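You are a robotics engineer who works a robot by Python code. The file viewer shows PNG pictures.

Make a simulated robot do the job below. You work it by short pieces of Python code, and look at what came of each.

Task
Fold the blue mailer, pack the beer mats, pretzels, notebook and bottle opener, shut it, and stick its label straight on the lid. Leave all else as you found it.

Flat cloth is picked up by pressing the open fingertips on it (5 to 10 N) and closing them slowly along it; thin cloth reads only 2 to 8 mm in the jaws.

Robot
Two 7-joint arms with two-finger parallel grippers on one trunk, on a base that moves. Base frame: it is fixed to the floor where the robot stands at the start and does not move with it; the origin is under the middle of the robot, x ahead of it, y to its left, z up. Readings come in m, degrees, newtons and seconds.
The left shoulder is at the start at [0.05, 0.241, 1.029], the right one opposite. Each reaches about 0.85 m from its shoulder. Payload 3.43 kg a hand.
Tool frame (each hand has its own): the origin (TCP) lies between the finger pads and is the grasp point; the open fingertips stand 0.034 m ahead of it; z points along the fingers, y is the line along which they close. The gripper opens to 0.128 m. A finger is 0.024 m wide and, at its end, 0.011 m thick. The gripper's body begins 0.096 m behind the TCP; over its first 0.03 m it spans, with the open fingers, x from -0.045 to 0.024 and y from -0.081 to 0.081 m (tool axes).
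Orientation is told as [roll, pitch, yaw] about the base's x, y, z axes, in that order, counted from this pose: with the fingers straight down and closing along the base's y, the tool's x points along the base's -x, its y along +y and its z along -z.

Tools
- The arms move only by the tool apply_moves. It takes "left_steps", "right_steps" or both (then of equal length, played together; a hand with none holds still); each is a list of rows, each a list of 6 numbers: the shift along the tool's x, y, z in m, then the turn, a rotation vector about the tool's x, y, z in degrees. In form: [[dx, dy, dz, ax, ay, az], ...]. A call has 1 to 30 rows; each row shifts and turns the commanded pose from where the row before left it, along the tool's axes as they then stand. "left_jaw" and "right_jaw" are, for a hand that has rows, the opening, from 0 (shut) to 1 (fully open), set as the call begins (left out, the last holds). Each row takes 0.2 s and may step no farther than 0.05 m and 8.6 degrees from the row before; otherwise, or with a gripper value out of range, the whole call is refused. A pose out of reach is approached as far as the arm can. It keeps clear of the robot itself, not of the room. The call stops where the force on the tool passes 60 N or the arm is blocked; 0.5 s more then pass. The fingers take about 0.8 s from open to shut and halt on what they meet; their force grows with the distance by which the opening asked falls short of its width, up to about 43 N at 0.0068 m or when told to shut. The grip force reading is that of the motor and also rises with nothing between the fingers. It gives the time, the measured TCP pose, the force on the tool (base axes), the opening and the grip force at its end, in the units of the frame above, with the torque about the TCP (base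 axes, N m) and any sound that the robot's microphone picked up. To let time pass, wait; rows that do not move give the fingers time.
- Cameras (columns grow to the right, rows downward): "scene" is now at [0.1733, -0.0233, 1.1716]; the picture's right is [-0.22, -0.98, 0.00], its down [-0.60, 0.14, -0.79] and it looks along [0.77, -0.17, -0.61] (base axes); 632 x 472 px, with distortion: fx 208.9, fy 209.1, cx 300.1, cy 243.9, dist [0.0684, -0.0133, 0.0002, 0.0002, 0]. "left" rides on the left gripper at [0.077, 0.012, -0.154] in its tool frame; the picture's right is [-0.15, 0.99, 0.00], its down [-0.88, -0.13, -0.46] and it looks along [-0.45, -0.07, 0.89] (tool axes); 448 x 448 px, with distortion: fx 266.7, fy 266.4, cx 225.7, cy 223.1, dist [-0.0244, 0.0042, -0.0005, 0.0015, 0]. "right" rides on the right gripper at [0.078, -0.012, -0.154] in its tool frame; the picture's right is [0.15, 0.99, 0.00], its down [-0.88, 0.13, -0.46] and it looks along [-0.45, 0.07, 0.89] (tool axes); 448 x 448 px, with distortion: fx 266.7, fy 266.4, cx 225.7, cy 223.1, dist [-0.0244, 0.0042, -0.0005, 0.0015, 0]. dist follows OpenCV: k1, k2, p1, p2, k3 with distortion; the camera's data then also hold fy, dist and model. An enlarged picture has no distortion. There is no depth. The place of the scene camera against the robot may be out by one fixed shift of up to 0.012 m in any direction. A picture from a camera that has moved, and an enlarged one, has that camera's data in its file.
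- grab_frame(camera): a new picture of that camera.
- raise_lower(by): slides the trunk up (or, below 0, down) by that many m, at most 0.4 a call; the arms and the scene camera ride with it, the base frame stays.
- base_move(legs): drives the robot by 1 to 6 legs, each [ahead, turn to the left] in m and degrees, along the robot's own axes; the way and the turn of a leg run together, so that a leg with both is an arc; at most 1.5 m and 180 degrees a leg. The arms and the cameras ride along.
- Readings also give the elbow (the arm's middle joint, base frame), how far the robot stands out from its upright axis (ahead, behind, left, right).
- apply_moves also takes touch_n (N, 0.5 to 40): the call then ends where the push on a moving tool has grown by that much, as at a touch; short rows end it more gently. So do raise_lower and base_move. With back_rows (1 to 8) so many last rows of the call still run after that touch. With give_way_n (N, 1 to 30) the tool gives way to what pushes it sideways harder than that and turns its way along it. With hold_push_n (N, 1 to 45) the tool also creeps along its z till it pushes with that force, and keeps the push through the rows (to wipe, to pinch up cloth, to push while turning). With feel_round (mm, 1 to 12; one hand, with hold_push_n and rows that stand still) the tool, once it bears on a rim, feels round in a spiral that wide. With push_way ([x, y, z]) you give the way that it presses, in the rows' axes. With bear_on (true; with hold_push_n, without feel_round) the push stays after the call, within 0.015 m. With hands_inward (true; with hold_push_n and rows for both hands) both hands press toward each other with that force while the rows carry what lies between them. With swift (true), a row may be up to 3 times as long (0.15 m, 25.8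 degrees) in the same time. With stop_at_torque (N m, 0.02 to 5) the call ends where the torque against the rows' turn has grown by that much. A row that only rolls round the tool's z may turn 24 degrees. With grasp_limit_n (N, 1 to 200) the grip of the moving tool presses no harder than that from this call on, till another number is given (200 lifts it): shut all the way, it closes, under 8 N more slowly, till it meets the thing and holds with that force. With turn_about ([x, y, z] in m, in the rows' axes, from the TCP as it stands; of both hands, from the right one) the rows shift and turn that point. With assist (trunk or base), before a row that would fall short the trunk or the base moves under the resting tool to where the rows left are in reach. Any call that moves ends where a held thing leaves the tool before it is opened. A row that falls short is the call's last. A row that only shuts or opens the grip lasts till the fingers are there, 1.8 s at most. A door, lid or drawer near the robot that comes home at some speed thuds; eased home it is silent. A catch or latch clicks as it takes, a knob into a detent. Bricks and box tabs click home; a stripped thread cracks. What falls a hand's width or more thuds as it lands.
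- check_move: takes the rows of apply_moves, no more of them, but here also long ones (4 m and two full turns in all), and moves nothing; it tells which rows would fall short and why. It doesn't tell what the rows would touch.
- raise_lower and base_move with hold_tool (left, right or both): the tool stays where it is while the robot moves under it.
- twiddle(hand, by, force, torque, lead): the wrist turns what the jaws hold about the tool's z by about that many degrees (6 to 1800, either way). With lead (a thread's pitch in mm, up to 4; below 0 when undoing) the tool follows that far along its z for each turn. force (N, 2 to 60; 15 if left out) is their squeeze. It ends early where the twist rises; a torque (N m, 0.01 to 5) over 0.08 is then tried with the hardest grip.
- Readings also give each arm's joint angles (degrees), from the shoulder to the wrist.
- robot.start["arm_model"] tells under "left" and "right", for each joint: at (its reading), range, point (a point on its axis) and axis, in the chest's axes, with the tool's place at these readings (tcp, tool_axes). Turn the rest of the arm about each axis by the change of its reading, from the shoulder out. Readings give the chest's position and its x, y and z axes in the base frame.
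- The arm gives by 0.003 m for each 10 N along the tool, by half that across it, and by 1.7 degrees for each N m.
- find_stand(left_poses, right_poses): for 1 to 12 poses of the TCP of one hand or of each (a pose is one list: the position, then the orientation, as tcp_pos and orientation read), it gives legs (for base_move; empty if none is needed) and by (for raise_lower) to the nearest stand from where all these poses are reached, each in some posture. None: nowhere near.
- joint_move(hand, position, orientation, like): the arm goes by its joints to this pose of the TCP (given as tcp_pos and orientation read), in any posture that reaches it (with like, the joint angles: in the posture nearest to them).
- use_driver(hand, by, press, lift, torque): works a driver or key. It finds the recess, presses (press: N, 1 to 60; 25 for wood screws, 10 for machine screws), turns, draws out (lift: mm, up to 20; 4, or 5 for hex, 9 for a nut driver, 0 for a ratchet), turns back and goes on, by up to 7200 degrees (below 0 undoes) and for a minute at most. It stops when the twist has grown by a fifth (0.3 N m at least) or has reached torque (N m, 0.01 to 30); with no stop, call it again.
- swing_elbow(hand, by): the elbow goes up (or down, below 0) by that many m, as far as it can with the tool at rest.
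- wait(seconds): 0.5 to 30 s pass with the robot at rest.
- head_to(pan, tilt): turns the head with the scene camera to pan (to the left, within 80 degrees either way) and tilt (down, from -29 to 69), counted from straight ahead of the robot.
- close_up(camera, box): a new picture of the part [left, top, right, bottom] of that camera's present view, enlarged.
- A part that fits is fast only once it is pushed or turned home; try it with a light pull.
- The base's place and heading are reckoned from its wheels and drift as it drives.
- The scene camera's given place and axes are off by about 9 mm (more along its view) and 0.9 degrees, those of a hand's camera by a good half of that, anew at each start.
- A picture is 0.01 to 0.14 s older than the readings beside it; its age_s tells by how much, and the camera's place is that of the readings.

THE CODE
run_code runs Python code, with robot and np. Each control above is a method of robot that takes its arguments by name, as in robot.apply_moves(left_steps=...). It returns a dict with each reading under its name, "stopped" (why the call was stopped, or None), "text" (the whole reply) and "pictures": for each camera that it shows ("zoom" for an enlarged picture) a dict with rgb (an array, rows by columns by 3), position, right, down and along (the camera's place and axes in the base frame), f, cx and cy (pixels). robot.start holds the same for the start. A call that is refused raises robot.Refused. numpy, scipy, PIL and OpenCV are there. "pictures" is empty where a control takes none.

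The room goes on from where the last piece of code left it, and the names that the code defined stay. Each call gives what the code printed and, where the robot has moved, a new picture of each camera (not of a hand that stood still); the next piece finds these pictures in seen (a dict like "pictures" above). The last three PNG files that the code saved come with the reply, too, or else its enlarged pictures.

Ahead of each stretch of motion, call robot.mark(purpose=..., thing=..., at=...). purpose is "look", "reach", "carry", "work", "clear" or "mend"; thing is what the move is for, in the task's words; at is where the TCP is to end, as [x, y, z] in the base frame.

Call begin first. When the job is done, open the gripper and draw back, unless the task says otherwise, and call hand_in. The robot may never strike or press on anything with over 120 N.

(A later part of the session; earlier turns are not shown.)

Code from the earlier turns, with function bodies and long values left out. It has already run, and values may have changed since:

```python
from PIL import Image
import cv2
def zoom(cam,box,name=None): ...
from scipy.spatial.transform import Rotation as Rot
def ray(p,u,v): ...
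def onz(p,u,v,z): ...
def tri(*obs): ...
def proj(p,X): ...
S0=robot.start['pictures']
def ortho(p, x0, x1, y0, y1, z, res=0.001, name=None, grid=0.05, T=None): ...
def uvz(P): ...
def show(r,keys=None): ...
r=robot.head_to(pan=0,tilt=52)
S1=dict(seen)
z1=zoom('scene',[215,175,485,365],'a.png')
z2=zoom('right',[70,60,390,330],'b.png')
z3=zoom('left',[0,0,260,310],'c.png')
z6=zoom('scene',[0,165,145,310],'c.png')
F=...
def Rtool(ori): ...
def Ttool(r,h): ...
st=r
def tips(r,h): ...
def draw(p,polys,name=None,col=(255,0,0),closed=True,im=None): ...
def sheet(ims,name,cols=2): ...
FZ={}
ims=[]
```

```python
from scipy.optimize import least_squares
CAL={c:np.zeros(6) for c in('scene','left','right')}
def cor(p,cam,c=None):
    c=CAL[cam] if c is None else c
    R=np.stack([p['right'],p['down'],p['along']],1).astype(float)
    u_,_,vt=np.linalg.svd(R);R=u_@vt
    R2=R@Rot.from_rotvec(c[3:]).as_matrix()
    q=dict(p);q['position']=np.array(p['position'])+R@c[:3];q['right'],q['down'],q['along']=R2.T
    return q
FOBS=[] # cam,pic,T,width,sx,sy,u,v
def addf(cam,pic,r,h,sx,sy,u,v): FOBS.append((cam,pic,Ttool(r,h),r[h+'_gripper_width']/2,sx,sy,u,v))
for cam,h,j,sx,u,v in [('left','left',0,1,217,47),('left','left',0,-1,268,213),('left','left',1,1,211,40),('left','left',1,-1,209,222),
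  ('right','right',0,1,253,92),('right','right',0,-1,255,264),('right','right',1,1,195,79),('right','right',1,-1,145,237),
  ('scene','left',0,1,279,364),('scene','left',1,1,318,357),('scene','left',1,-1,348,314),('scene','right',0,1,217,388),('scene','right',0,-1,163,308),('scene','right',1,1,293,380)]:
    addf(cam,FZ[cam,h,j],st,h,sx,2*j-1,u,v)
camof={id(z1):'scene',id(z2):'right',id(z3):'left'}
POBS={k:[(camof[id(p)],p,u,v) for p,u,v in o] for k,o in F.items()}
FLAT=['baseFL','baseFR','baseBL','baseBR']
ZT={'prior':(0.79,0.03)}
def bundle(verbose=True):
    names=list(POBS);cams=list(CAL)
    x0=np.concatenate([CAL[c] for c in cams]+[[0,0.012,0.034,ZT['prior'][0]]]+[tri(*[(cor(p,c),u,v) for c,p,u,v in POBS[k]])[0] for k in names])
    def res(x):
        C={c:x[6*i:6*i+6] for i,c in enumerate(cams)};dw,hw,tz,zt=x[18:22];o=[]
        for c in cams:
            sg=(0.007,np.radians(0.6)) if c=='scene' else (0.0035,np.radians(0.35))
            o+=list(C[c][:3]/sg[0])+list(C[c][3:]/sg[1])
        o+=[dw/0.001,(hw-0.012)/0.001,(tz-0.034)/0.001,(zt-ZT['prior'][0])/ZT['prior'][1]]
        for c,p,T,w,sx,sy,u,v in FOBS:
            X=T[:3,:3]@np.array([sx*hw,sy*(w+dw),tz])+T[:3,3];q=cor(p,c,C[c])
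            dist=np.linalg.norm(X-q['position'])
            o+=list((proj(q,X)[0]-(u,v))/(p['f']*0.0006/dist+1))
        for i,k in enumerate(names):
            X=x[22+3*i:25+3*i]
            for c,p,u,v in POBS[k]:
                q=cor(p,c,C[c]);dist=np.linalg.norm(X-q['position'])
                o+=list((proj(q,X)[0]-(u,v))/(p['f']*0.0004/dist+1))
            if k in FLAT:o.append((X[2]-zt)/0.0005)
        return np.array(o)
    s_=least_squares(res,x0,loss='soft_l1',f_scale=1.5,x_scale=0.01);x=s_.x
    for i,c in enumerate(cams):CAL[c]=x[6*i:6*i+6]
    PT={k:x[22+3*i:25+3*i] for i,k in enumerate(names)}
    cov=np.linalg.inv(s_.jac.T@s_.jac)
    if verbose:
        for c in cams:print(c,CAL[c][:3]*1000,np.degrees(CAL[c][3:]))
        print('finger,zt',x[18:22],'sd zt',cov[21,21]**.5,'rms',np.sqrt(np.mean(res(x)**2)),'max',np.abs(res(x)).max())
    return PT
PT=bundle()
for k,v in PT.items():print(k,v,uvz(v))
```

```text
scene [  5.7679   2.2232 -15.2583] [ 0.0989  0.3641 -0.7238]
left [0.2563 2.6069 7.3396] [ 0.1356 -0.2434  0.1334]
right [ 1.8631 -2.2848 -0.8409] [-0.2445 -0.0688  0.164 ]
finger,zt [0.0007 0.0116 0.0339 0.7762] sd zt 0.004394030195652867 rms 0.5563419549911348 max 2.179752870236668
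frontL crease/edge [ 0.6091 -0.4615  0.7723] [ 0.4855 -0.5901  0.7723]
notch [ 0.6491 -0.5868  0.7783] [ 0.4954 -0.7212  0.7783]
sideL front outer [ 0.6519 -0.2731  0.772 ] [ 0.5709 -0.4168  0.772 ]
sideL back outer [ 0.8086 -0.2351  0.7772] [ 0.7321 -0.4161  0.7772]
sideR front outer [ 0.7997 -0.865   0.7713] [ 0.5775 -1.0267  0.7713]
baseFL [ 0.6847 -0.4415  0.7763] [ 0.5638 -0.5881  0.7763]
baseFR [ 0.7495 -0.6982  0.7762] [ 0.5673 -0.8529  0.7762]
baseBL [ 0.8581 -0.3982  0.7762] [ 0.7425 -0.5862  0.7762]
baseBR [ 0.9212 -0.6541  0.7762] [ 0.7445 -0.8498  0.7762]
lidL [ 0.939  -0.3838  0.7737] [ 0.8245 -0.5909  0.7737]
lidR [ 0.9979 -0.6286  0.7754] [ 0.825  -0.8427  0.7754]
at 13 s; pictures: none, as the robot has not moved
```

```python
def frame_from(PT):
    c=np.mean([PT[k] for k in FLAT],0)
    ey=(PT['baseFL']+PT['baseBL']-PT['baseFR']-PT['baseBR']);ex=(PT['baseBL']+PT['baseBR']-PT['baseFL']-PT['baseFR'])
    yaw=(np.arctan2(ey[1],ey[0])-np.pi/2)*0.7+0.3*np.arctan2(ex[1],ex[0])
    T=np.eye(4);T[:3,:3]=Rot.from_euler('z',yaw).as_matrix();T[:3,3]=c
    return T,np.degrees(yaw)
TB,yaw=frame_from(PT);print(TB[:3,3],yaw)
def loc(P,T=None):
    T=TB if T is None else T
    return (np.array(P)-T[:3,3])@T[:3,:3]
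def wor(P,T=None):
    T=TB if T is None else T
    return np.array(P,float)@T[:3,:3].T+T[:3,3]
for k,v in PT.items():print(k,loc(v))
ortho(cor(z1,'scene'),-0.2,0.45,-0.36,0.36,0,res=0.0006,name='a.png',T=TB)
ortho(cor(z2,'right'),-0.2,0.45,-0.36,0.36,0,res=0.0006,name='b.png',T=TB);
```

```text
[ 0.8034 -0.548   0.7762] 14.063838937074404
frontL crease/edge [-0.1675  0.1311 -0.0039]
notch [-0.1591 -0.0002  0.002 ]
sideL front outer [-0.0801  0.3034 -0.0043]
sideL back outer [0.0811 0.3022 0.001 ]
sideR front outer [-0.0806 -0.3066 -0.0049]
baseFL [-0.0892  0.1322  0.0001]
baseFR [-0.0888 -0.1326  0.    ]
baseBL [ 0.0895  0.132  -0.    ]
baseBR [ 0.0885 -0.1316 -0.0001]
lidL [ 0.1715  0.1263 -0.0025]
lidR [ 0.1691 -0.1254 -0.0008]
at 13 s; pictures: a.png, b.png
```

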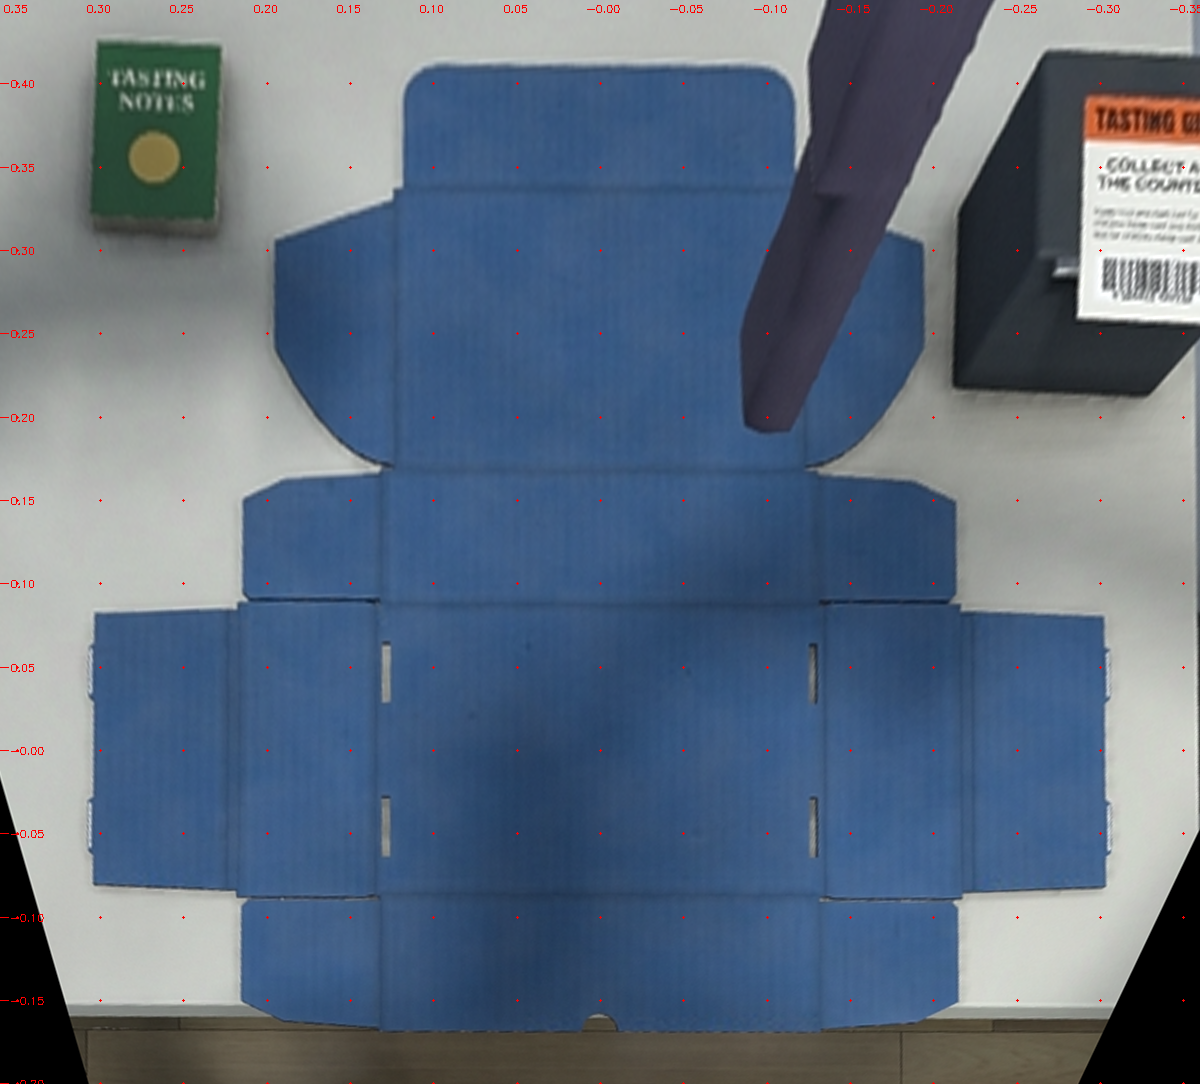

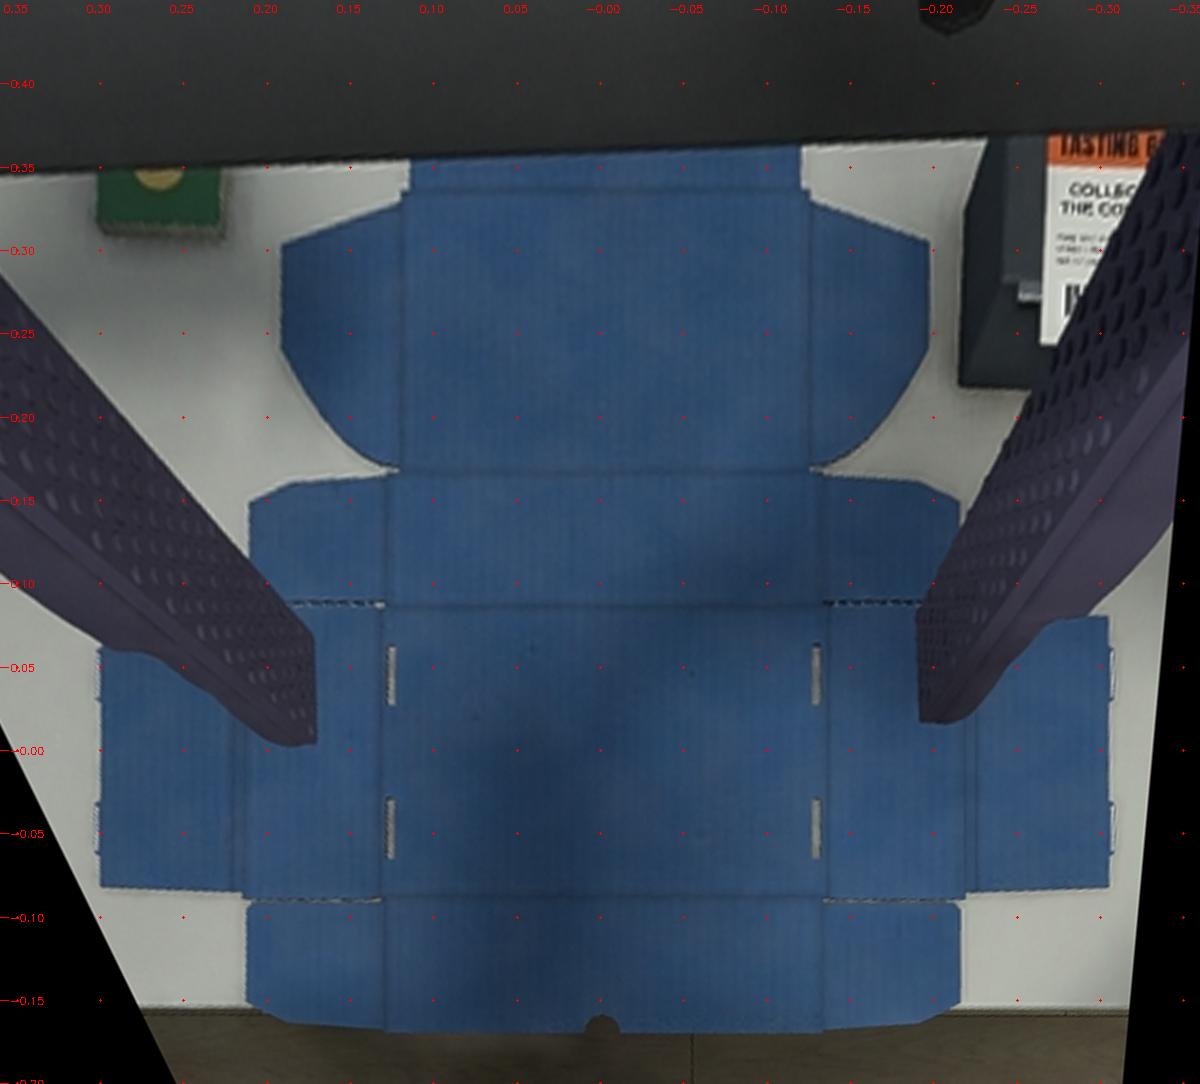

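```python
sc=cor(S1['scene'],'scene');lc=cor(S1['left'],'left')
ortho(sc,-0.25,0.6,-0.5,1.0,-0.002,res=0.0012,name='a.png',T=TB,grid=0.1)
ortho(lc,-0.25,0.6,-0.5,1.0,-0.002,res=0.0012,name='b.png',T=TB,grid=0.1)
z6c=cor(z6,'scene')
br=loc(onz(z6c,510,444,0.776));print('card BR',br,'stand back',loc(onz(z6c,604,254,0.776)))
o,d=ray(z6c,382,39);o=loc(o);d=d@TB[:3,:3];print('card TR',o+d*(br[1]-o[1])/d[1])
print('robot',loc([0.3452,-0.5401,0]))
zd=zoom('right',[60,240,150,330],'c.png')
```

```text
card BR [-0.0832  0.5339 -0.0002] stand back [ 0.1068  0.5396 -0.0002]
card TR [0.0663 0.5339 0.2665]
robot [-0.4425  0.119  -0.7762]
at 13 s; pictures: a.png, b.png, c.png
```

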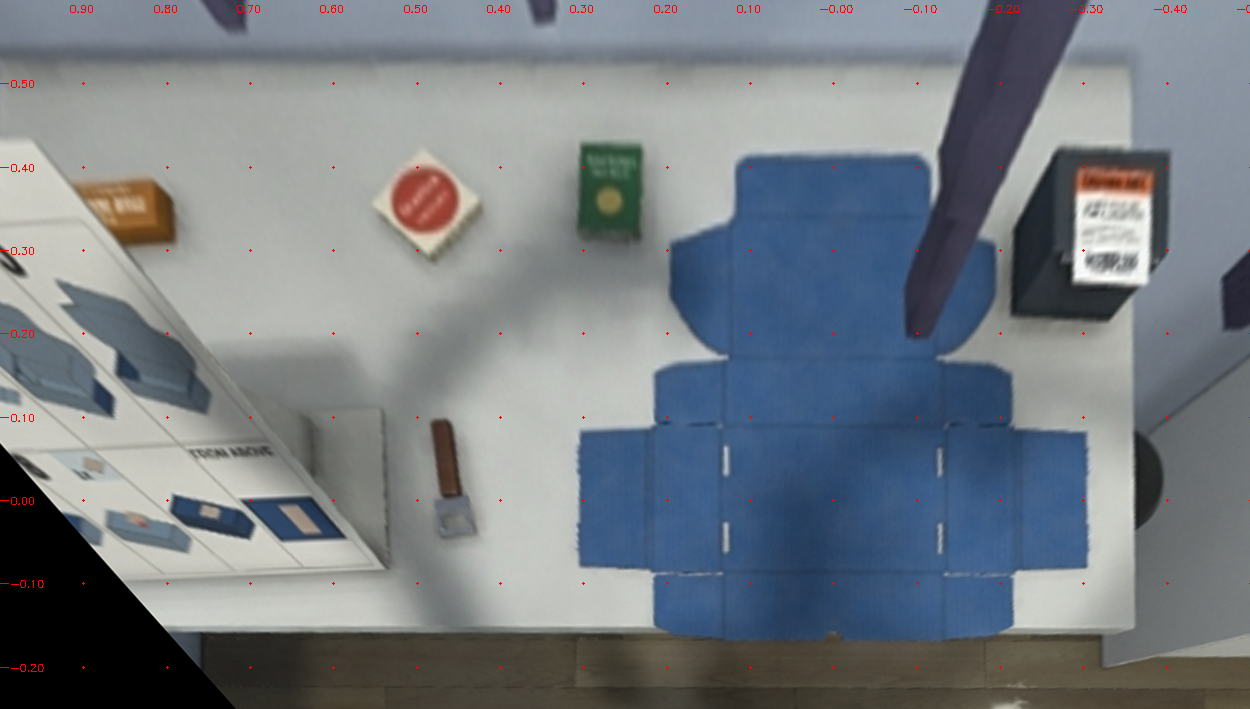

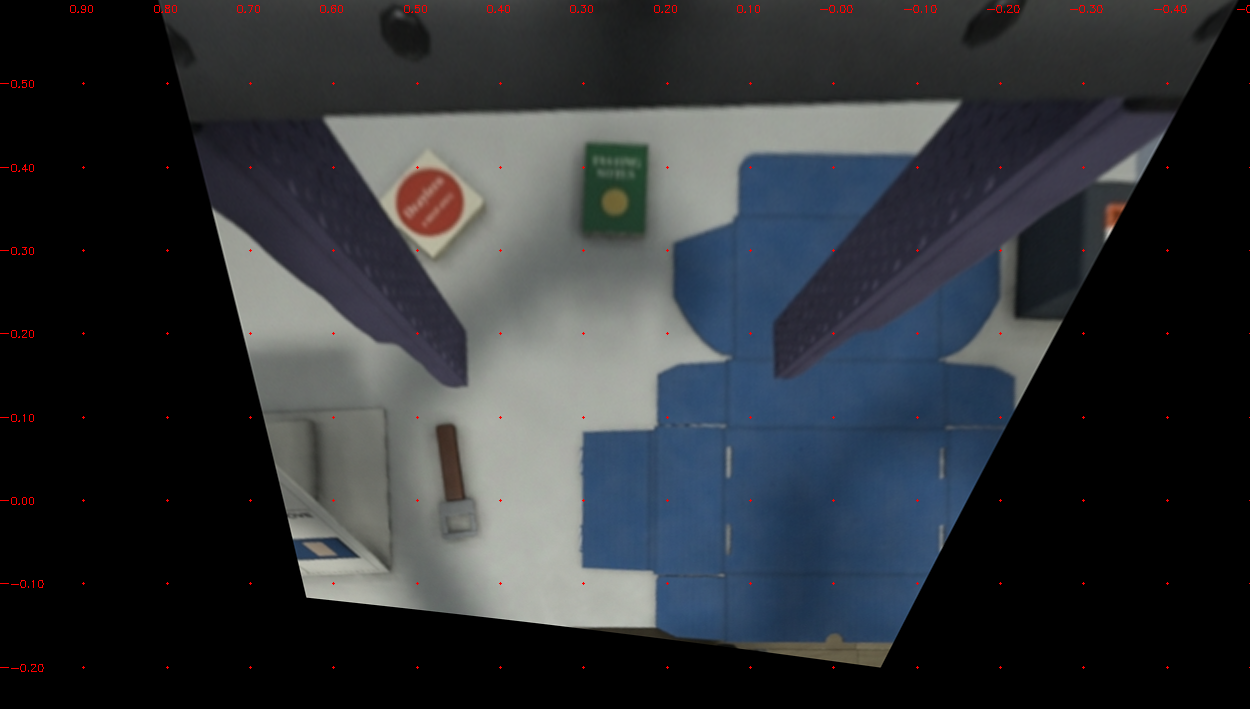

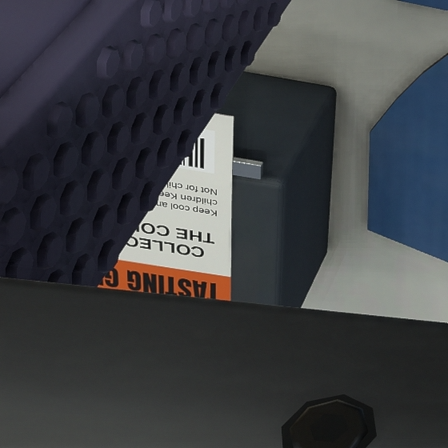

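```python
def boxT(c,R=None):
    T=np.eye(4);T[:3,3]=c
    if R is not None:T[:3,:3]=R
    return T
def rng(x,y,z): 
    a=np.array([x,y,z],float);return boxT(a.mean(1)),np.abs(a[:,1]-a[:,0])/2
def hand_boxes(h,w):
    B={}
    for s_,n in((1,'+'),(-1,'-')):
        B['tip'+n]=rng((-.012,.012),(s_*w/2,s_*(w/2+.011)),(-.011,.034))
        B['fin'+n]=rng((-.012,.012),(s_*w/2,s_*(w/2+.017)),(-.096,-.011))
    B['body']=rng((-.045,.024),(-.081,.081),(-.126,-.096))
    B['house']=rng((-.045,.03),(-.066,.066),(-.15,-.126))
    B['wrist']=rng((-.042,.042),(-.042,.042),(-.28,-.15))
    sy=1 if h=='left' else -1
    rt=np.array([-0.15*sy,0.99,0]);al=np.array([-0.45,-0.07*sy,0.89]);rt/=np.linalg.norm(rt);al/=np.linalg.norm(al);dn=np.cross(al,rt)
    B['cam']=(boxT(np.array([.077,.012*sy,-.154])-al*0.011,np.stack([rt,dn,al],1)),np.array([.022,.022,.014]))
    return B
def corners(T,hs):
    return np.array([[a,b,c] for a in(-1,1) for b in(-1,1) for c in(-1,1)])*hs@T[:3,:3].T+T[:3,3]
EDG=[(0,1),(2,3),(4,5),(6,7),(0,2),(1,3),(4,6),(5,7),(0,4),(1,5),(2,6),(3,7)]
def hand_lines(h,T,w):
    L=[]
    for k,(Tb,hs) in hand_boxes(h,w).items():
        c=corners(T@Tb,hs);L+=[c[list(e)] for e in EDG]
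    return L
def undist(p,f=260,size=(900,700)):
    q=dict(p);q.pop('dist',None);q['f']=q['fy']=f;q['cx']=size[0]/2;q['cy']=size[1]/2
    K=np.array([[p['f'],0,p['cx']],[0,p.get('fy',p['f']),p['cy']],[0,0,1.]]);K2=np.array([[f,0,q['cx']],[0,f,q['cy']],[0,0,1.]])
    q['rgb']=cv2.remap(p['rgb'],*cv2.initUndistortRectifyMap(K,np.array(p['dist']),None,K2,size,cv2.CV_32FC1),cv2.INTER_CUBIC);return q
q=undist(cor(S0['scene'],'scene'),f=380,size=(1200,860))
draw(q,hand_lines('left',Ttool(robot.start,'left'),.128)+hand_lines('right',Ttool(robot.start,'right'),.128),'a.png',closed=False);
```

```text
at 13 s; pictures: a.png
```

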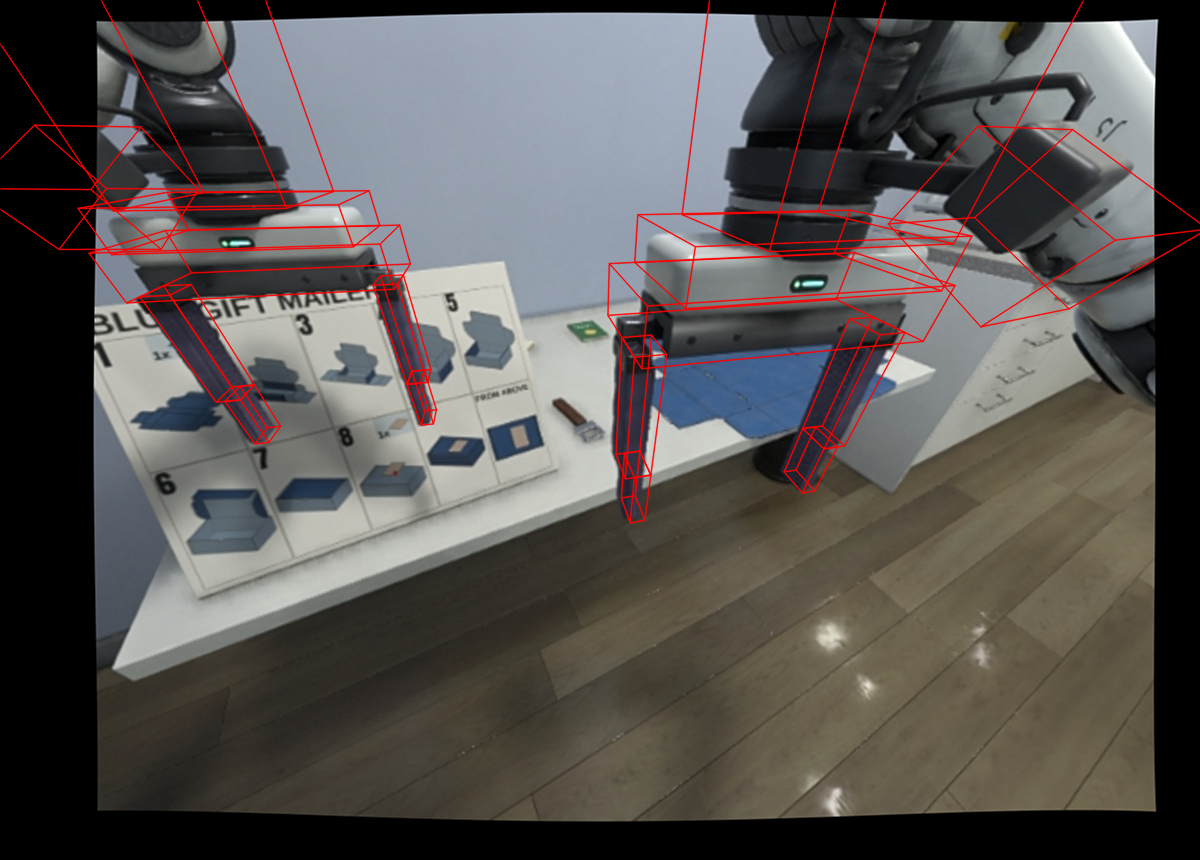

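```python
from scipy.interpolate import PchipInterpolator
from scipy.spatial.transform import Slerp
def mirY(P): return [(x,-y) for x,y in P]
def mirX(P): return [(-x,y) for x,y in P]
A_=0.0867;B_=0.1335
ear=[(.090,.131),(.090,.211),(.093,.214),(.151,.214),(.162,.191),(.166,.131)]
dust=[(.170,.122),(.172,.138),(.185,.157),(.208,.176),(.241,.194),(.305,.194),(.329,.122)]
PAN={'base':(None,None,None,[(A_,B_),(A_,-B_),(-A_,-B_),(-A_,B_)]),
 'F':('base',(-A_,0),(-1,0),[(-A_,.131),(-.169,.131),(-.169,-.131),(-A_,-.131)]),
 'B':('base',(A_,0),(1,0),[(A_,.131),(.168,.131),(.168,-.131),(A_,-.131)]),
 'Lid':('B',(.168,0),(1,0),[(.168,.122),(.337,.122),(.337,-.122),(.168,-.122)]),
 'T':('Lid',(.337,0),(1,0),[(.337,.117),(.392,.117),(.405,.111),(.411,.098),(.411,-.098),(.405,-.111),(.392,-.117),(.337,-.117)])}
for n,sg in(('L',1),('R',-1)):
    m=(lambda P:P) if sg==1 else mirY
    PAN['D'+n]=('Lid',(0,sg*.122),(0,sg),m(dust))
    PAN['EB'+n]=('B',(0,sg*.131),(0,sg),m(ear))
    PAN['EF'+n]=('F',(0,sg*.131),(0,sg),m(mirX(ear)))
    PAN['S'+n]=('base',(0,sg*B_),(0,sg),m([(.088,B_),(.088,.217),(-.088,.217),(-.088,B_)]))
    PAN['M'+n]=('S'+n,(0,sg*.217),(0,sg),m([(.085,.217),(.085,.2235),(-.085,.2235),(-.085,.217)]))
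    PAN['I'+n]=('M'+n,(0,sg*.2235),(0,sg),m([(.084,.2235),(.082,.302),(-.082,.302),(-.084,.2235)]))
ANG={k:0. for k in PAN}
def panT(ang):
    Ts={}
    for k,(par,pt,d,poly) in PAN.items():
        if par is None:Ts[k]=np.eye(4);continue
        ax=np.cross([d[0],d[1],0],[0,0,1.]);R=Rot.from_rotvec(ax*np.radians(ang.get(k,0))).as_matrix();p=np.array([pt[0],pt[1],0.])
        Ts[k]=Ts[par]@boxT(p-R@p,R)
    return Ts
def panels(ang=None):
    ang=ANG if ang is None else {**ANG,**ang};Ts=panT(ang)
    return {k:wor([(x,y,0) for x,y in PAN[k][3]],Ts[k]) for k in PAN}
def panpts(ang=None,step=0.005):
    ang=ANG if ang is None else {**ANG,**ang};Ts=panT(ang);o={}
    for k in PAN:
        if k not in _PP:
            P=np.array(PAN[k][3]);pts=[]
            for a,b in zip(P,np.roll(P,-1,0)):
                n=max(2,int(np.linalg.norm(a-b)/0.003));pts+=list(np.linspace(a,b,n))
            c=(P*1e4).astype(np.float32)
            for x in np.arange(P[:,0].min(),P[:,0].max(),step):
                for y in np.arange(P[:,1].min(),P[:,1].max(),step):
                    if cv2.pointPolygonTest(c,(x*1e4,y*1e4),False)>0:pts.append((x,y))
            _PP[k]=np.c_[np.array(pts),np.zeros(len(pts))]
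        o[k]=wor(_PP[k],Ts[k])
    return o
_PP={}
def sdf(T,hs,P):
    q=np.abs((P-T[:3,3])@T[:3,:3])-hs
    return np.linalg.norm(np.maximum(q,0),axis=1)+np.minimum(q.max(1),0)
def boxpts(T,hs,n=6):
    g=np.linspace(-1,1,n);P=np.array([[a,b,c] for a in g for b in g for c in g if max(abs(a),abs(b),abs(c))==1])
    return P*hs@T[:3,:3].T+T[:3,3]
def hand_hand(Tl,wl,Tr,wr):
    best=(9,)
    for k,(Ta,ha) in hand_boxes('left',wl).items():
        P=boxpts(Tl@Ta,ha)
        for j,(Tb,hb) in hand_boxes('right',wr).items():
            d=min(sdf(Tr@Tb,hb,P).min(),sdf(Tl@Ta,ha,boxpts(Tr@Tb,hb)).min())
            if d<best[0]:best=(round(float(d),4),k,j)
    return best
def hand_pan(h,T,w,ang=None,lim=0.01):
    # T in box frame
    o={}
    for k,P in panpts(ang).items():
        for j,(Tb,hb) in hand_boxes(h,w).items():
            d=sdf(T@Tb,hb,P).min()
            if d<lim and d<o.get(k,(9,))[0]:o[k]=(round(float(d),4),j)
    return o
def lowest(h,T,w): 
    return min((round(float(corners(T@Tb,hb)[:,2].min()),4),k) for k,(Tb,hb) in hand_boxes(h,w).items())
# orientation in the box frame: yaw about z, then lean: wrist displaced toward (lx,ly) degrees
def ori(yaw=0,lx=0,ly=0):
    return Rot.from_rotvec(np.radians([-ly,lx,0])).as_matrix()@Rot.from_euler('z',yaw,degrees=True).as_matrix()@np.diag([-1.,1,-1])
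def P_(p,R,pt=(0,0,0.034)):
    # pose (box frame) that puts the tool point pt at p
    return boxT(np.array(p,float)-R@np.array(pt,float),R)
def euler(R): return Rot.from_matrix(R@np.diag([-1.,1,-1])).as_euler('xyz',degrees=True)
ST=st
def meas(h): return np.linalg.inv(TB)@Ttool(ST,h)
CMD={h:Ttool(ST,h) for h in('left','right')}   # world
def cmd(h): return np.linalg.inv(TB)@CMD[h]
def spline(Ws,n=None,v=0.04,w=7.5,pt=(0,0,0.034),ease=True,ts=None):
    # smooth path through poses Ws (first = present); returns poses after each row
    pt=np.array(pt,float);P=np.array([W[:3,3]+W[:3,:3]@pt for W in Ws]);Rs=Rot.from_matrix([W[:3,:3] for W in Ws])
    if ts is None:
        seg=[max(np.linalg.norm(Ws[i+1][:3,3]-Ws[i][:3,3])/v,np.linalg.norm(P[i+1]-P[i])/v,np.degrees((Rs[i].inv()*Rs[i+1]).magnitude())/w,1e-3) for i in range(len(Ws)-1)]
        ts=np.r_[0,np.cumsum(seg)]
    ts=np.array(ts,float)
    pc=PchipInterpolator(ts,P) if len(Ws)>2 else (lambda t:P[0]+(P[1]-P[0])*t/ts[-1]);sl=Slerp(ts,Rs)
    def make(n):
        wt=np.ones(n)
        if ease and n>=4: wt[0]=wt[-1]=0.45;wt[1]=wt[-2]=0.85
        t=np.minimum(np.cumsum(wt)/wt.sum()*ts[-1],ts[-1])
        out=[]
        for x in t:
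            R=sl(x).as_matrix();out.append(boxT(pc(x)-R@pt,R))
        return out
    if n: return make(n)
    n=max(1,int(np.ceil(ts[-1]+(1.4 if ease and ts[-1]>2 else 0))))
    while True:
        out=make(n);r_=np.array(rows(Ws[0],out))
        if np.linalg.norm(r_[:,:3],axis=1).max()<0.049 and np.linalg.norm(r_[:,3:],axis=1).max()<8.5:return out
        n+=1
def rows(T0,Ts):
    o=[];a=T0
    for b in Ts:
        o.append([float(x) for x in np.r_[a[:3,:3].T@(b[:3,3]-a[:3,3]),np.degrees(Rot.from_matrix(a[:3,:3].T@b[:3,:3]).as_rotvec())]]);a=b
    return o
def rep(r=None,hs=('left','right')):
    r=ST if r is None else r
    if r.get('stopped'):print('STOPPED',r['stopped'])
    for h in hs:
        T=np.linalg.inv(TB)@Ttool(r,h);c=cmd(h)
        print(h,'tip',np.round(T[:3,3]+T[:3,2]*.034,4),'eul',np.round(euler(T[:3,:3]),1),'err mm',np.round((T[:3,3]-c[:3,3])*1000,1),'F',np.round(np.array(r[h+'_wrist_force'])@TB[:3,:3],1),'w',r[h+'_gripper_width'],'ff',r[h+'_finger_force'],'q',r[h+'_joint angles'])
    extra=[l for l in r['text'].split('\n') if l.split(':')[0] not in ST0KEYS]
    if extra:print(extra)
ST0KEYS=set(l.split(':')[0] for l in st['text'].split('\n'))
LOG=[]
def go(left=None,right=None,lj=None,rj=None,quiet=False,**kw):
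    global ST
    a={};P={'left':left,'right':right}
    n=max(len(x) for x in P.values() if x is not None)
    for h,j in(('left',lj),('right',rj)):
        if P[h] is None and j is not None:P[h]=[cmd(h)]
        if P[h] is not None:
            P[h]=list(P[h])+[P[h][-1]]*(n-len(P[h]))
            a[h+'_steps']=rows(cmd(h),P[h])
            if j is not None:a[h+'_jaw']=float(np.clip(j/0.128,0,1))
    r=robot.apply_moves(**a,**kw);ST=r;LOG.append((a,kw,r))
    for h in P:
        if P[h] is not None:
            CMD[h]=Ttool(r,h) if (r['stopped'] or 'hold_push_n' in kw or 'give_way_n' in kw) else TB@P[h][-1]
    if not quiet:rep(r,[h for h in P if P[h] is not None])
    return r
def chk(left=None,right=None):
    a={};n=max(len(x) for x in(left,right) if x is not None)
    for h,p in(('left',left),('right',right)):
        if p is not None:a[h+'_steps']=rows(cmd(h),list(p)+[p[-1]]*(n-len(p)))
    return robot.check_move(**a)['text']
def mark(purpose,thing,T): robot.mark(purpose=purpose,thing=thing,at=[round(float(x),4) for x in (TB@T)[:3,3]])
rep()
# candidate poses
holdL=P_((0.035,0.075,0),ori(0,0,15))
Rf=ori(0,-20,-10)
f0=P_((-0.160,-0.07,-0.028),Rf,(-0.012,0,0.034))
f1=P_((-A_+0.06*np.cos(np.radians(50)),-0.07,0.06*np.sin(np.radians(50))),Rf,(-0.012,0,0.034))
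print(hand_hand(holdL,0,f1,0))
print(chk(left=[holdL,holdL],right=[f0,f1]))
```

```text
left tip [0.0416 0.2724 0.3316] eul [0.  0.  1.8] err mm [0. 0. 0.] F [ 0.5 -0.6  0.4] w 0.128 ff 0.1 q [102.3, 25.7, -71.4, 80.4, 97.8, -115.2, 58.3]
right tip [-0.1012 -0.0331  0.3369] eul [ 0.  -0.1  1.8] err mm [0. 0. 0.] F [-0.7  0.8  0. ] w 0.1279 ff 0.1 q [103.6, 39.9, -64.3, 115.7, -63.5, 115.1, -95.8]
(0.0922, 'body', 'body')
right hand would fall short: row 1, 2 (row 1: joint 4 at its end (1 is at the shoulder); short by 0.225 m and 13.0 degrees; another posture of the arm reaches the last pose; with assist the robot looks for a place from which the rows are in reach)
at 13 s; pictures: scene
```

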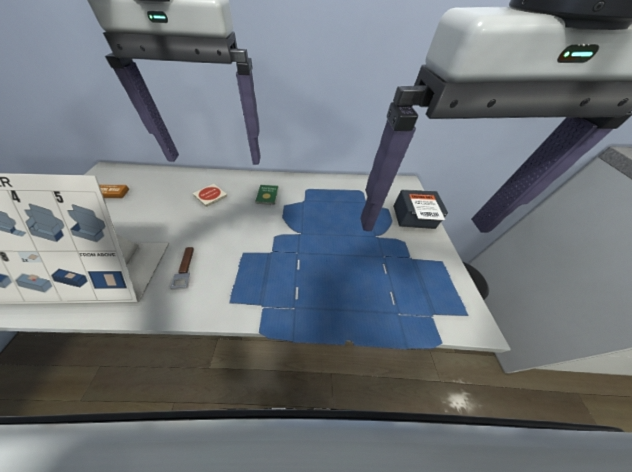

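```python
AM=robot.start['arm_model']
def fk(h,q,pts=False):
    m=AM[h];T=np.eye(4);PP=[]
    for i in range(7):
        p=np.array(m['point'][i]);ax=np.array(m['axis'][i]);ax=ax/np.linalg.norm(ax)
        PP.append(T[:3,:3]@p+T[:3,3])
        R=Rot.from_rotvec(ax*np.radians(q[i]-m['at'][i])).as_matrix();T=T@boxT(p-R@p,R)
    Tt=T@boxT(m['tcp'],np.array(m['tool_axes']).T)
    return (Tt,np.array(PP)) if pts else Tt
def chestT(r=None):
    r=ST if r is None else r
    return np.linalg.inv(TB)@boxT(r['chest position'],np.array(r['chest axes']).T)
def ik(h,T,q0,C=None):
    C=chestT() if C is None else C;G=np.linalg.inv(C)@T;rg=np.array(AM[h]['range']);q0=np.clip(q0,rg[:,0]+.01,rg[:,1]-.01)
    def f(q):
        A=fk(h,q);return np.r_[(A[:3,3]-G[:3,3])*1000,np.degrees(Rot.from_matrix(A[:3,:3].T@G[:3,:3]).as_rotvec())*3,(q-q0)*0.003,(q-rg.mean(1))/(rg[:,1]-rg[:,0])*0.15]
    s_=least_squares(f,q0,bounds=(rg[:,0],rg[:,1]),max_nfev=40);return s_.x,float(np.linalg.norm(s_.fun[:6]))
def wdist(h,T,C=None):
    C=chestT() if C is None else C
    return float(np.linalg.norm(T[:3,3]-T[:3,2]*0.236-wor(AM[h]['point'][1],C)))
for h in('left','right'):
    print((chestT()@fk(h,ST[h+'_joint angles']))[:3,3],meas(h)[:3,3])
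for q4 in(2,10,20,40,120,130,140,144):
    q=np.array(AM['right']['at']);q[3]=q4;_,PP=fk('right',q,True);print(q4,np.linalg.norm(PP[5]-PP[1]).round(3),end='; ')
print();print(chestT())
print(wdist('right',f0),ik('right',f0,np.array(ST['right_joint angles'])))
print(wdist('left',holdL),ik('left',holdL,np.array(ST['left_joint angles'])))
```

```text
[0.0414 0.2711 0.3657] [0.0416 0.2724 0.3656]
[-0.1021 -0.0342  0.3705] [-0.1012 -0.0331  0.3709]
2 0.611; 10 0.611; 20 0.608; 40 0.587; 120 0.34; 130 0.294; 140 0.246; 144 0.227; 
[[ 0.9995 -0.0326  0.     -0.4423]
 [ 0.0326  0.9995  0.      0.1162]
 [ 0.      0.      1.      0.4042]
 [ 0.      0.      0.      1.    ]]
0.22263935035115934 (array([  -6.8612,   61.9062,  -46.3677,  144.    , -163.768 ,   70.9923, -109.1727]), 3.8379898391838676)
0.5056668629282073 (array([ 69.1831,  10.3705, -86.598 ,  75.882 ,  77.1151, -71.2258,  62.5097]), 0.0036764320556109667)
at 13 s; pictures: none, as the robot has not moved
```

```python
def ori2(pitch,roll,yaw=0):
    # pitch: wrist toward +X ; roll: wrist toward +Y ; tool x stays in the XZ plane for yaw 0
    return (Rot.from_euler('y',pitch,degrees=True)*Rot.from_euler('x',-roll,degrees=True)*Rot.from_euler('z',yaw,degrees=True)).as_matrix()@np.diag([-1.,1,-1])
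beta=15;Rf=ori2(-beta,-35);cF=(-0.012,0,0.034);LF=0.0823;YF=-0.085
def frontpose(th,s=0.022,gap=0.,x0=-A_,z0=0.):
    t=np.radians(th);b=np.radians(beta)
    if th<=90-beta: c=np.array([x0-LF*np.cos(t)+s*np.sin(b)-gap,YF,z0+LF*np.sin(t)-s*np.cos(b)])
    else:
        r_=LF-s;c=np.array([x0-r_*np.cos(t),YF,z0+r_*np.sin(t)])
    return P_(c,Rf,cF)
pre=frontpose(0,0.02,0.016)
Wr=[cmd('right'),P_((-0.105,-0.09,0.16),ori2(-3,-25)),P_((-0.175,-0.095,0.05),ori2(-11,-35)),pre]
holdL=P_((0.02,0.05,0.03),ori(0,0,0))
Wl=[cmd('left'),P_((0.03,0.13,0.14),ori(0,0,0)),holdL]
pr=spline(Wr);pl=spline(Wl,n=len(pr));print(len(pr))
print([round(wdist('right',T),3) for T in pr])
print(min(hand_hand(a,0.10,b,0.0) for a,b in zip(pl,pr)))
print(chk(pl,pr))
fold=[frontpose(0,0.04,0.0025),frontpose(0,0.03)]+[frontpose(t,0.03-0.008*min(t/30,1)) for t in range(10,131,10)]
print([round(wdist('right',T),3) for T in fold])
print(chk(right=Wr[1:]+fold))
print(min(hand_hand(P_((0.02,0.05,0),ori()),0.10,b,0.0) for b in fold))
for t,T in zip(range(10,131,10),fold[2:]):print(t,hand_pan('right',T,0,{'F':t}),hand_pan('left',P_((0.02,0.05,0),ori()),0.1,{'F':t}))
```

```text
12
[0.345, 0.321, 0.299, 0.285, 0.278, 0.277, 0.262, 0.248, 0.247, 0.257, 0.269, 0.278]
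(0.1647, 'body', 'body')
every row is in reach
[0.302, 0.295, 0.283, 0.273, 0.265, 0.263, 0.264, 0.268, 0.274, 0.282, 0.289, 0.298, 0.308, 0.317, 0.327]
every row is in reach
(0.0824, 'fin-', 'tip+')
10 {'F': (-0.0, 'tip-'), 'EFR': (0.0063, 'fin-')} {'base': (0.0, 'tip+')}
20 {'F': (-0.0, 'tip-'), 'EFR': (0.0079, 'fin-')} {'base': (0.0, 'tip+')}
30 {'F': (-0.0, 'tip-'), 'EFR': (0.0098, 'fin-')} {'base': (0.0, 'tip+')}
40 {'F': (-0.0, 'tip-'), 'EFR': (0.01, 'fin-')} {'base': (0.0, 'tip+')}
50 {'F': (-0.0, 'tip-')} {'base': (0.0, 'tip+')}
60 {'F': (-0.0, 'tip-')} {'base': (0.0, 'tip+')}
70 {'F': (0.0, 'tip+')} {'base': (0.0, 'tip+')}
80 {'F': (-0.0003, 'tip-')} {'base': (0.0, 'tip+')}
90 {'F': (-0.0008, 'tip-')} {'base': (0.0, 'tip+')}
100 {'F': (-0.0012, 'tip-')} {'base': (0.0, 'tip+')}
110 {'F': (-0.0014, 'tip-')} {'base': (0.0, 'tip+')}
120 {'F': (-0.0017, 'tip-')} {'base': (0.0, 'tip+')}
130 {'F': (-0.002, 'tip-')} {'base': (0.0, 'tip+')}
at 13 s; pictures: scene
```

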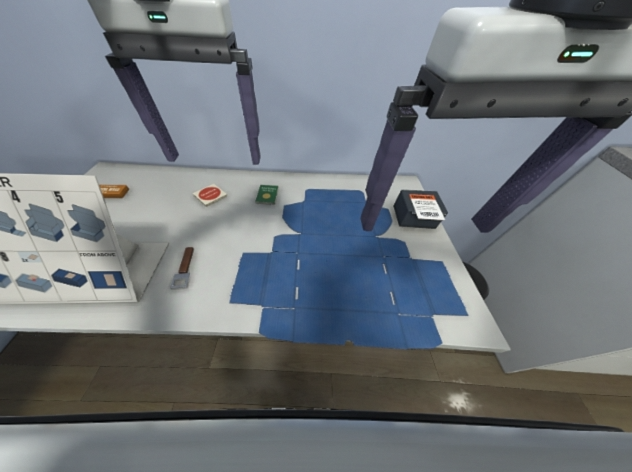

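```python
holdL=P_((0.02,0.03,0.04),ori(0,0,0))
Wl=[cmd('left'),P_((0.03,0.11,0.15),ori(0,0,0)),holdL]
pr=spline(Wr,n=16);pl=spline(Wl,n=16)
mark('reach','blue mailer (front wall)',pre)
r=go(pl,pr,lj=0.10,rj=0.0)
print(r['pictures'].keys())
```

```text
left tip [0.0199 0.0314 0.0409] eul [ 0.2  0.2 -0.1] err mm [0.  1.3 0.9] F [-0.  -0.1 -0.1] w 0.1 ff 0.0 q [81.6, -8.9, -96.5, 62.5, 85.1, -81.9, 70.3]
right tip [-0.1937 -0.0867 -0.0212] eul [ 35.1 -14.7   0.2] err mm [-2.1 -1.7  1.2] F [-0.2 -0.8  0.5] w 0.0 ff 33.5 q [40.3, 91.5, -97.9, 133.7, -114.9, 15.2, -142.9]
["left joints allow a turn about the tool's z of: [240.0, -100.0]", "right joints allow a turn about the tool's z of: [310.0, -30.0]"]
dict_keys([])
at 17 s; pictures: scene, right, left
```

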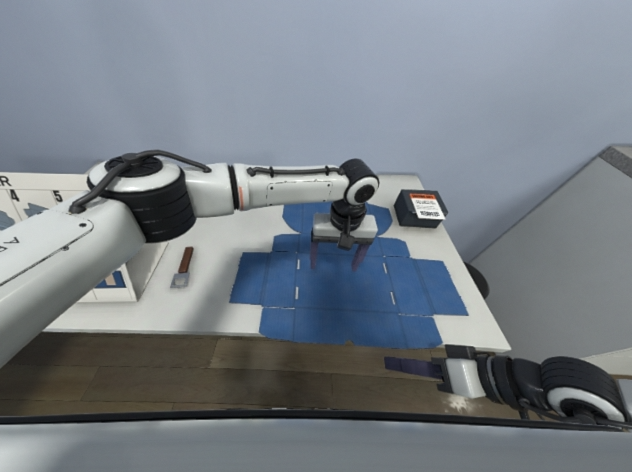

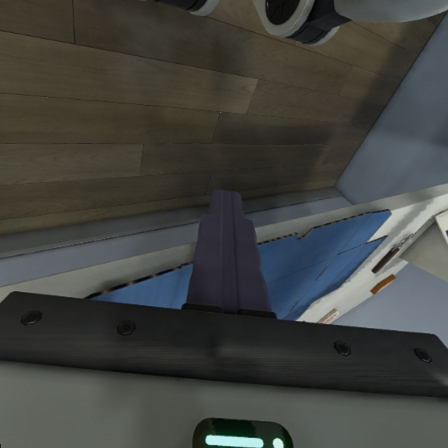

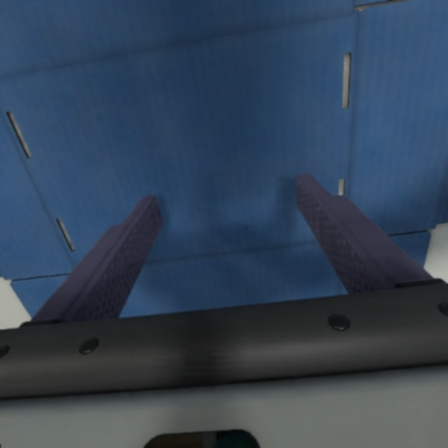

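```python
S2=dict(seen);ST2=ST
def over(p,cam,ang=None,hands=True,name=None,T=None):
    q=cor(p,cam);T=TB if T is None else T
    im=draw(q,[wor(P,T) for P in panels(ang).values()],col=(255,255,0))
    if hands:
        for h in('left','right'):
            t=tips(ST,h);im=draw(q,[t[:4],t[4:]],im=im)
    if name:Image.fromarray(im).save(name)
    return im
za=zoom('left',[290,0,440,150]);zb=zoom('left',[0,100,190,290]);zc=zoom('left',[290,130,448,288]);zd=zoom('right',[190,170,400,300])
sheet([over(za,'left'),over(zb,'left'),over(zc,'left'),over(zd,'right')],'a.png')
ze=zoom('scene',[285,225,405,315]);zf=zoom('scene',[335,310,455,400])
sheet([over(ze,'scene'),over(zf,'scene')],'b.png')
```

```text
at 17 s; pictures: a.png, b.png
```

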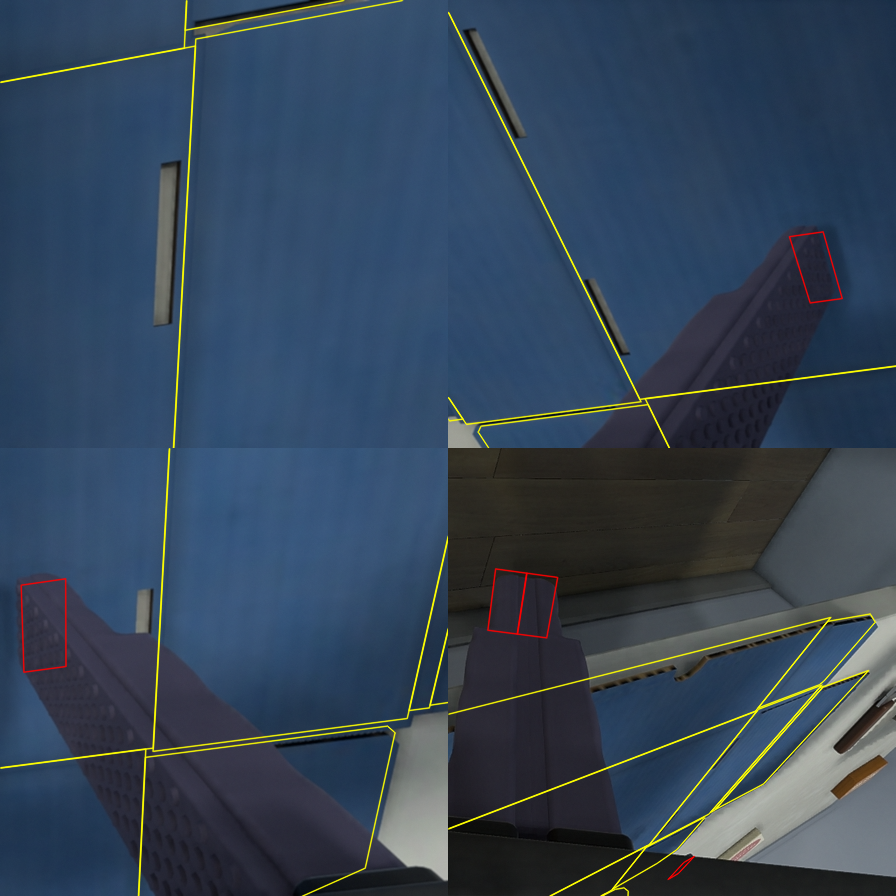

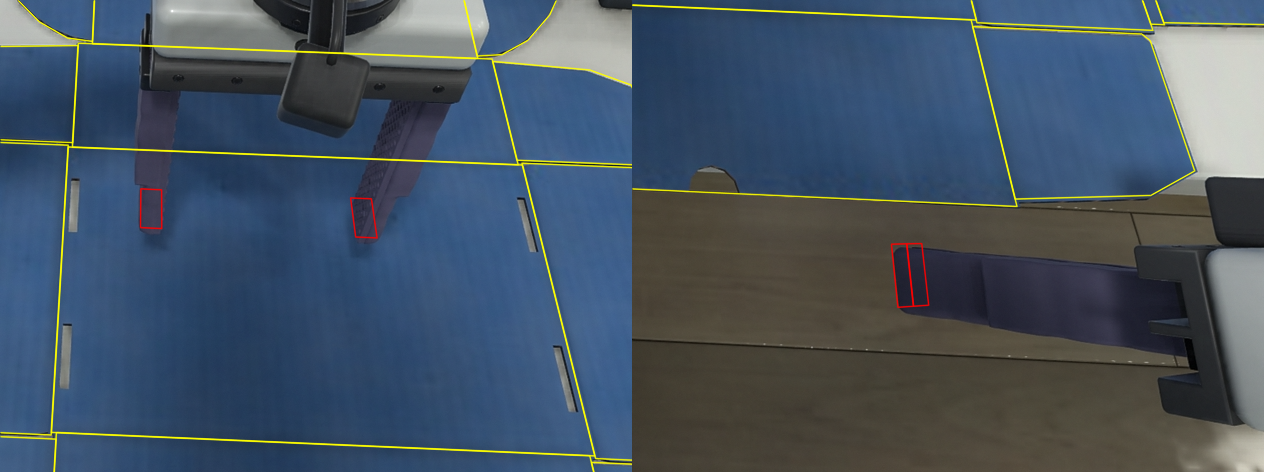

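```python
def addp(k,*obs):
    POBS.setdefault(k,[]).extend(obs)
addp('sFLn',('left',za,171,162),('scene',ze,64,388),('right',z2,321,186),('left',z3,201,119))
addp('sFLf',('left',za,163,324),('scene',ze,67,324),('right',z2,316,208),('left',z3,207,152))
addp('sFRn',('left',zb,23,30),('scene',ze,572,411),('right',z2,146,154))
addp('sFRf',('left',zb,72,137),('scene',ze,558,346),('right',z2,144,179))
addp('sBRn',('left',zb,141,279),('scene',ze,533,251),('right',z2,140,216),('left',z3,36,221))
addp('sBRf',('left',zb,177,354),('scene',ze,521,198),('right',z2,138,237),('left',z3,44,247))
addp('sBLn',('left',zc,145,141),('scene',ze,73,232),('right',z2,304,243),('left',z3,220,198))
addp('sBLf',('scene',ze,75,179),('right',z2,299,263),('left',z3,225,226))
addp('notch',('scene',zf,80,168),('right',zd,228,232))
FLAT4=list(FLAT);FLAT+=['sFLn','sFLf','sFRn','sFRf','sBRn','sBRf','sBLn','sBLf']
addf('scene',ze,ST2,'left',1,1,161,233);addf('scene',ze,ST2,'left',1,-1,358,241)
PT=bundle()
for k,v in PT.items():print(k,loc(v))
```

```text
scene [  5.8075   3.7337 -14.5768] [ 0.3614  0.4033 -0.8009]
left [0.9502 2.9315 8.0156] [ 0.1956 -0.3761 -0.0808]
right [ 1.6641 -3.4821 -0.8457] [-0.5284  0.0183  0.1332]
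finger,zt [0.0007 0.0116 0.034  0.7798] sd zt 0.0017120583888260846 rms 0.6019334138487756 max 2.342256805976749
frontL crease/edge [-0.1665  0.1304 -0.0008]
notch [-0.1578 -0.0005  0.0037]
sideL front outer [-0.0799  0.3019 -0.0008]
sideL back outer [0.0803 0.3009 0.0042]
sideR front outer [-0.0802 -0.3035 -0.0004]
baseFL [-0.0888  0.1317  0.0036]
baseFR [-0.0882 -0.1314  0.0036]
baseBL [0.089  0.1319 0.0036]
baseBR [ 0.0885 -0.1304  0.0035]
lidL [0.1704 0.1266 0.0014]
lidR [ 0.169  -0.1244  0.0024]
sFLn [-0.0641  0.1274  0.0035]
sFLf [-0.0285  0.1273  0.0036]
sFRn [-0.0645 -0.1265  0.0036]
sFRf [-0.0293 -0.1273  0.0036]
sBRn [ 0.0274 -0.1269  0.0036]
sBRf [ 0.0625 -0.1276  0.0036]
sBLn [0.0278 0.127  0.0035]
sBLf [0.0631 0.1276 0.0036]
at 17 s; pictures: none, as the robot has not moved
```

```python
TB[:3,3]=wor((-0.0004,0.0002,0.0036))
mark('reach','blue mailer (hold the base)',P_((0.02,0.03,0),ori()))
pl=spline([cmd('left'),P_((0.02,0.03,0.005),ori())],n=4)
pr=spline([cmd('right'),frontpose(0,0.038,0.005,z0=-0.002)],n=4)
r=go(pl,pr)
r=go([cmd('left')]*4,hold_push_n=18,bear_on=True)
print(r['text'])
```

```text
left tip [0.0211 0.0301 0.0027] eul [ 0.2  0.2 -0.1] err mm [ 1.2 -0.1 -2.3] F [ 0.  -0.6  0.7] w 0.1 ff 0.0 q [79.1, -9.8, -99.6, 60.0, 84.6, -78.3, 69.3]
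right tip [-0.1775 -0.0865 -0.0412] eul [ 35.1 -14.6   0.2] err mm [-1.5 -1.6  0.7] F [-0.3  0.9  0.8] w 0.0 ff 33.2 q [40.4, 87.6, -97.5, 129.6, -112.8, 15.2, -144.2]
["left joints allow a turn about the tool's z of: [240.0, -100.0]", "right joints allow a turn about the tool's z of: [310.0, -30.0]"]
left tip [0.0189 0.031  0.0029] eul [-0.  -0.1 -0.1] err mm [0. 0. 0.] F [-1.7  3.6 17.3] w 0.0997 ff 0.1 q [78.8, -9.8, -99.5, 59.8, 84.2, -78.1, 69.2]
['left_mean force: [-2.04, 1.93, 13.63]', 'left_still pressing with: 18', 'right_mean force: [-0.17, -0.33, -0.06]', "left joints allow a turn about the tool's z of: [240.0, -100.0]"]
time_s: 19.2
left_tcp_pos: [0.8137, -0.5132, 0.8167]
left_orientation: [0.0, -0.1, 14.0]
left_wrist_force: [-2.5, 3.1, 17.3]
left_mean force: [-2.04, 1.93, 13.63]
left_still pressing with: 18
left_moment: [0.03, 0.06, -0.01]
left_gripper_width: 0.0997
left_finger_force: 0.1
left_joint angles: [78.8, -9.8, -99.5, 59.8, 84.2, -78.1, 69.2]
left_elbow: [0.6343, -0.2855, 1.1147]
right_tcp_pos: [0.6487, -0.6946, 0.7646]
right_orientation: [35.1, -14.7, 14.3]
right_wrist_force: [-0.3, -0.1, 0.1]
right_mean force: [-0.17, -0.33, -0.06]
right_moment: [-0.02, 0.02, -0.01]
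right_gripper_width: 0.0
right_finger_force: 33.1
right_joint angles: [40.4, 87.5, -97.5, 129.4, -113.0, 15.1, -144.1]
right_elbow: [0.5653, -1.0526, 1.1515]
left joints allow a turn about the tool's z of: [240.0, -100.0]
trunk travel left (down, up): [-0.352, 0.049]
robot x, y, heading: [0.3451, -0.54, 15.7]
stands out: [0.504, 0.28, 0.3, 0.612]
chest position: [0.3433, -0.5414, 1.1782]
chest axes: [[0.9616, 0.2746, 0.0015], [-0.2746, 0.9616, -0.0006], [-0.0016, 0.0002, 1.0]]
head pan, tilt: [0.0, 52.1]
at 19 s; pictures: scene, right, left
```

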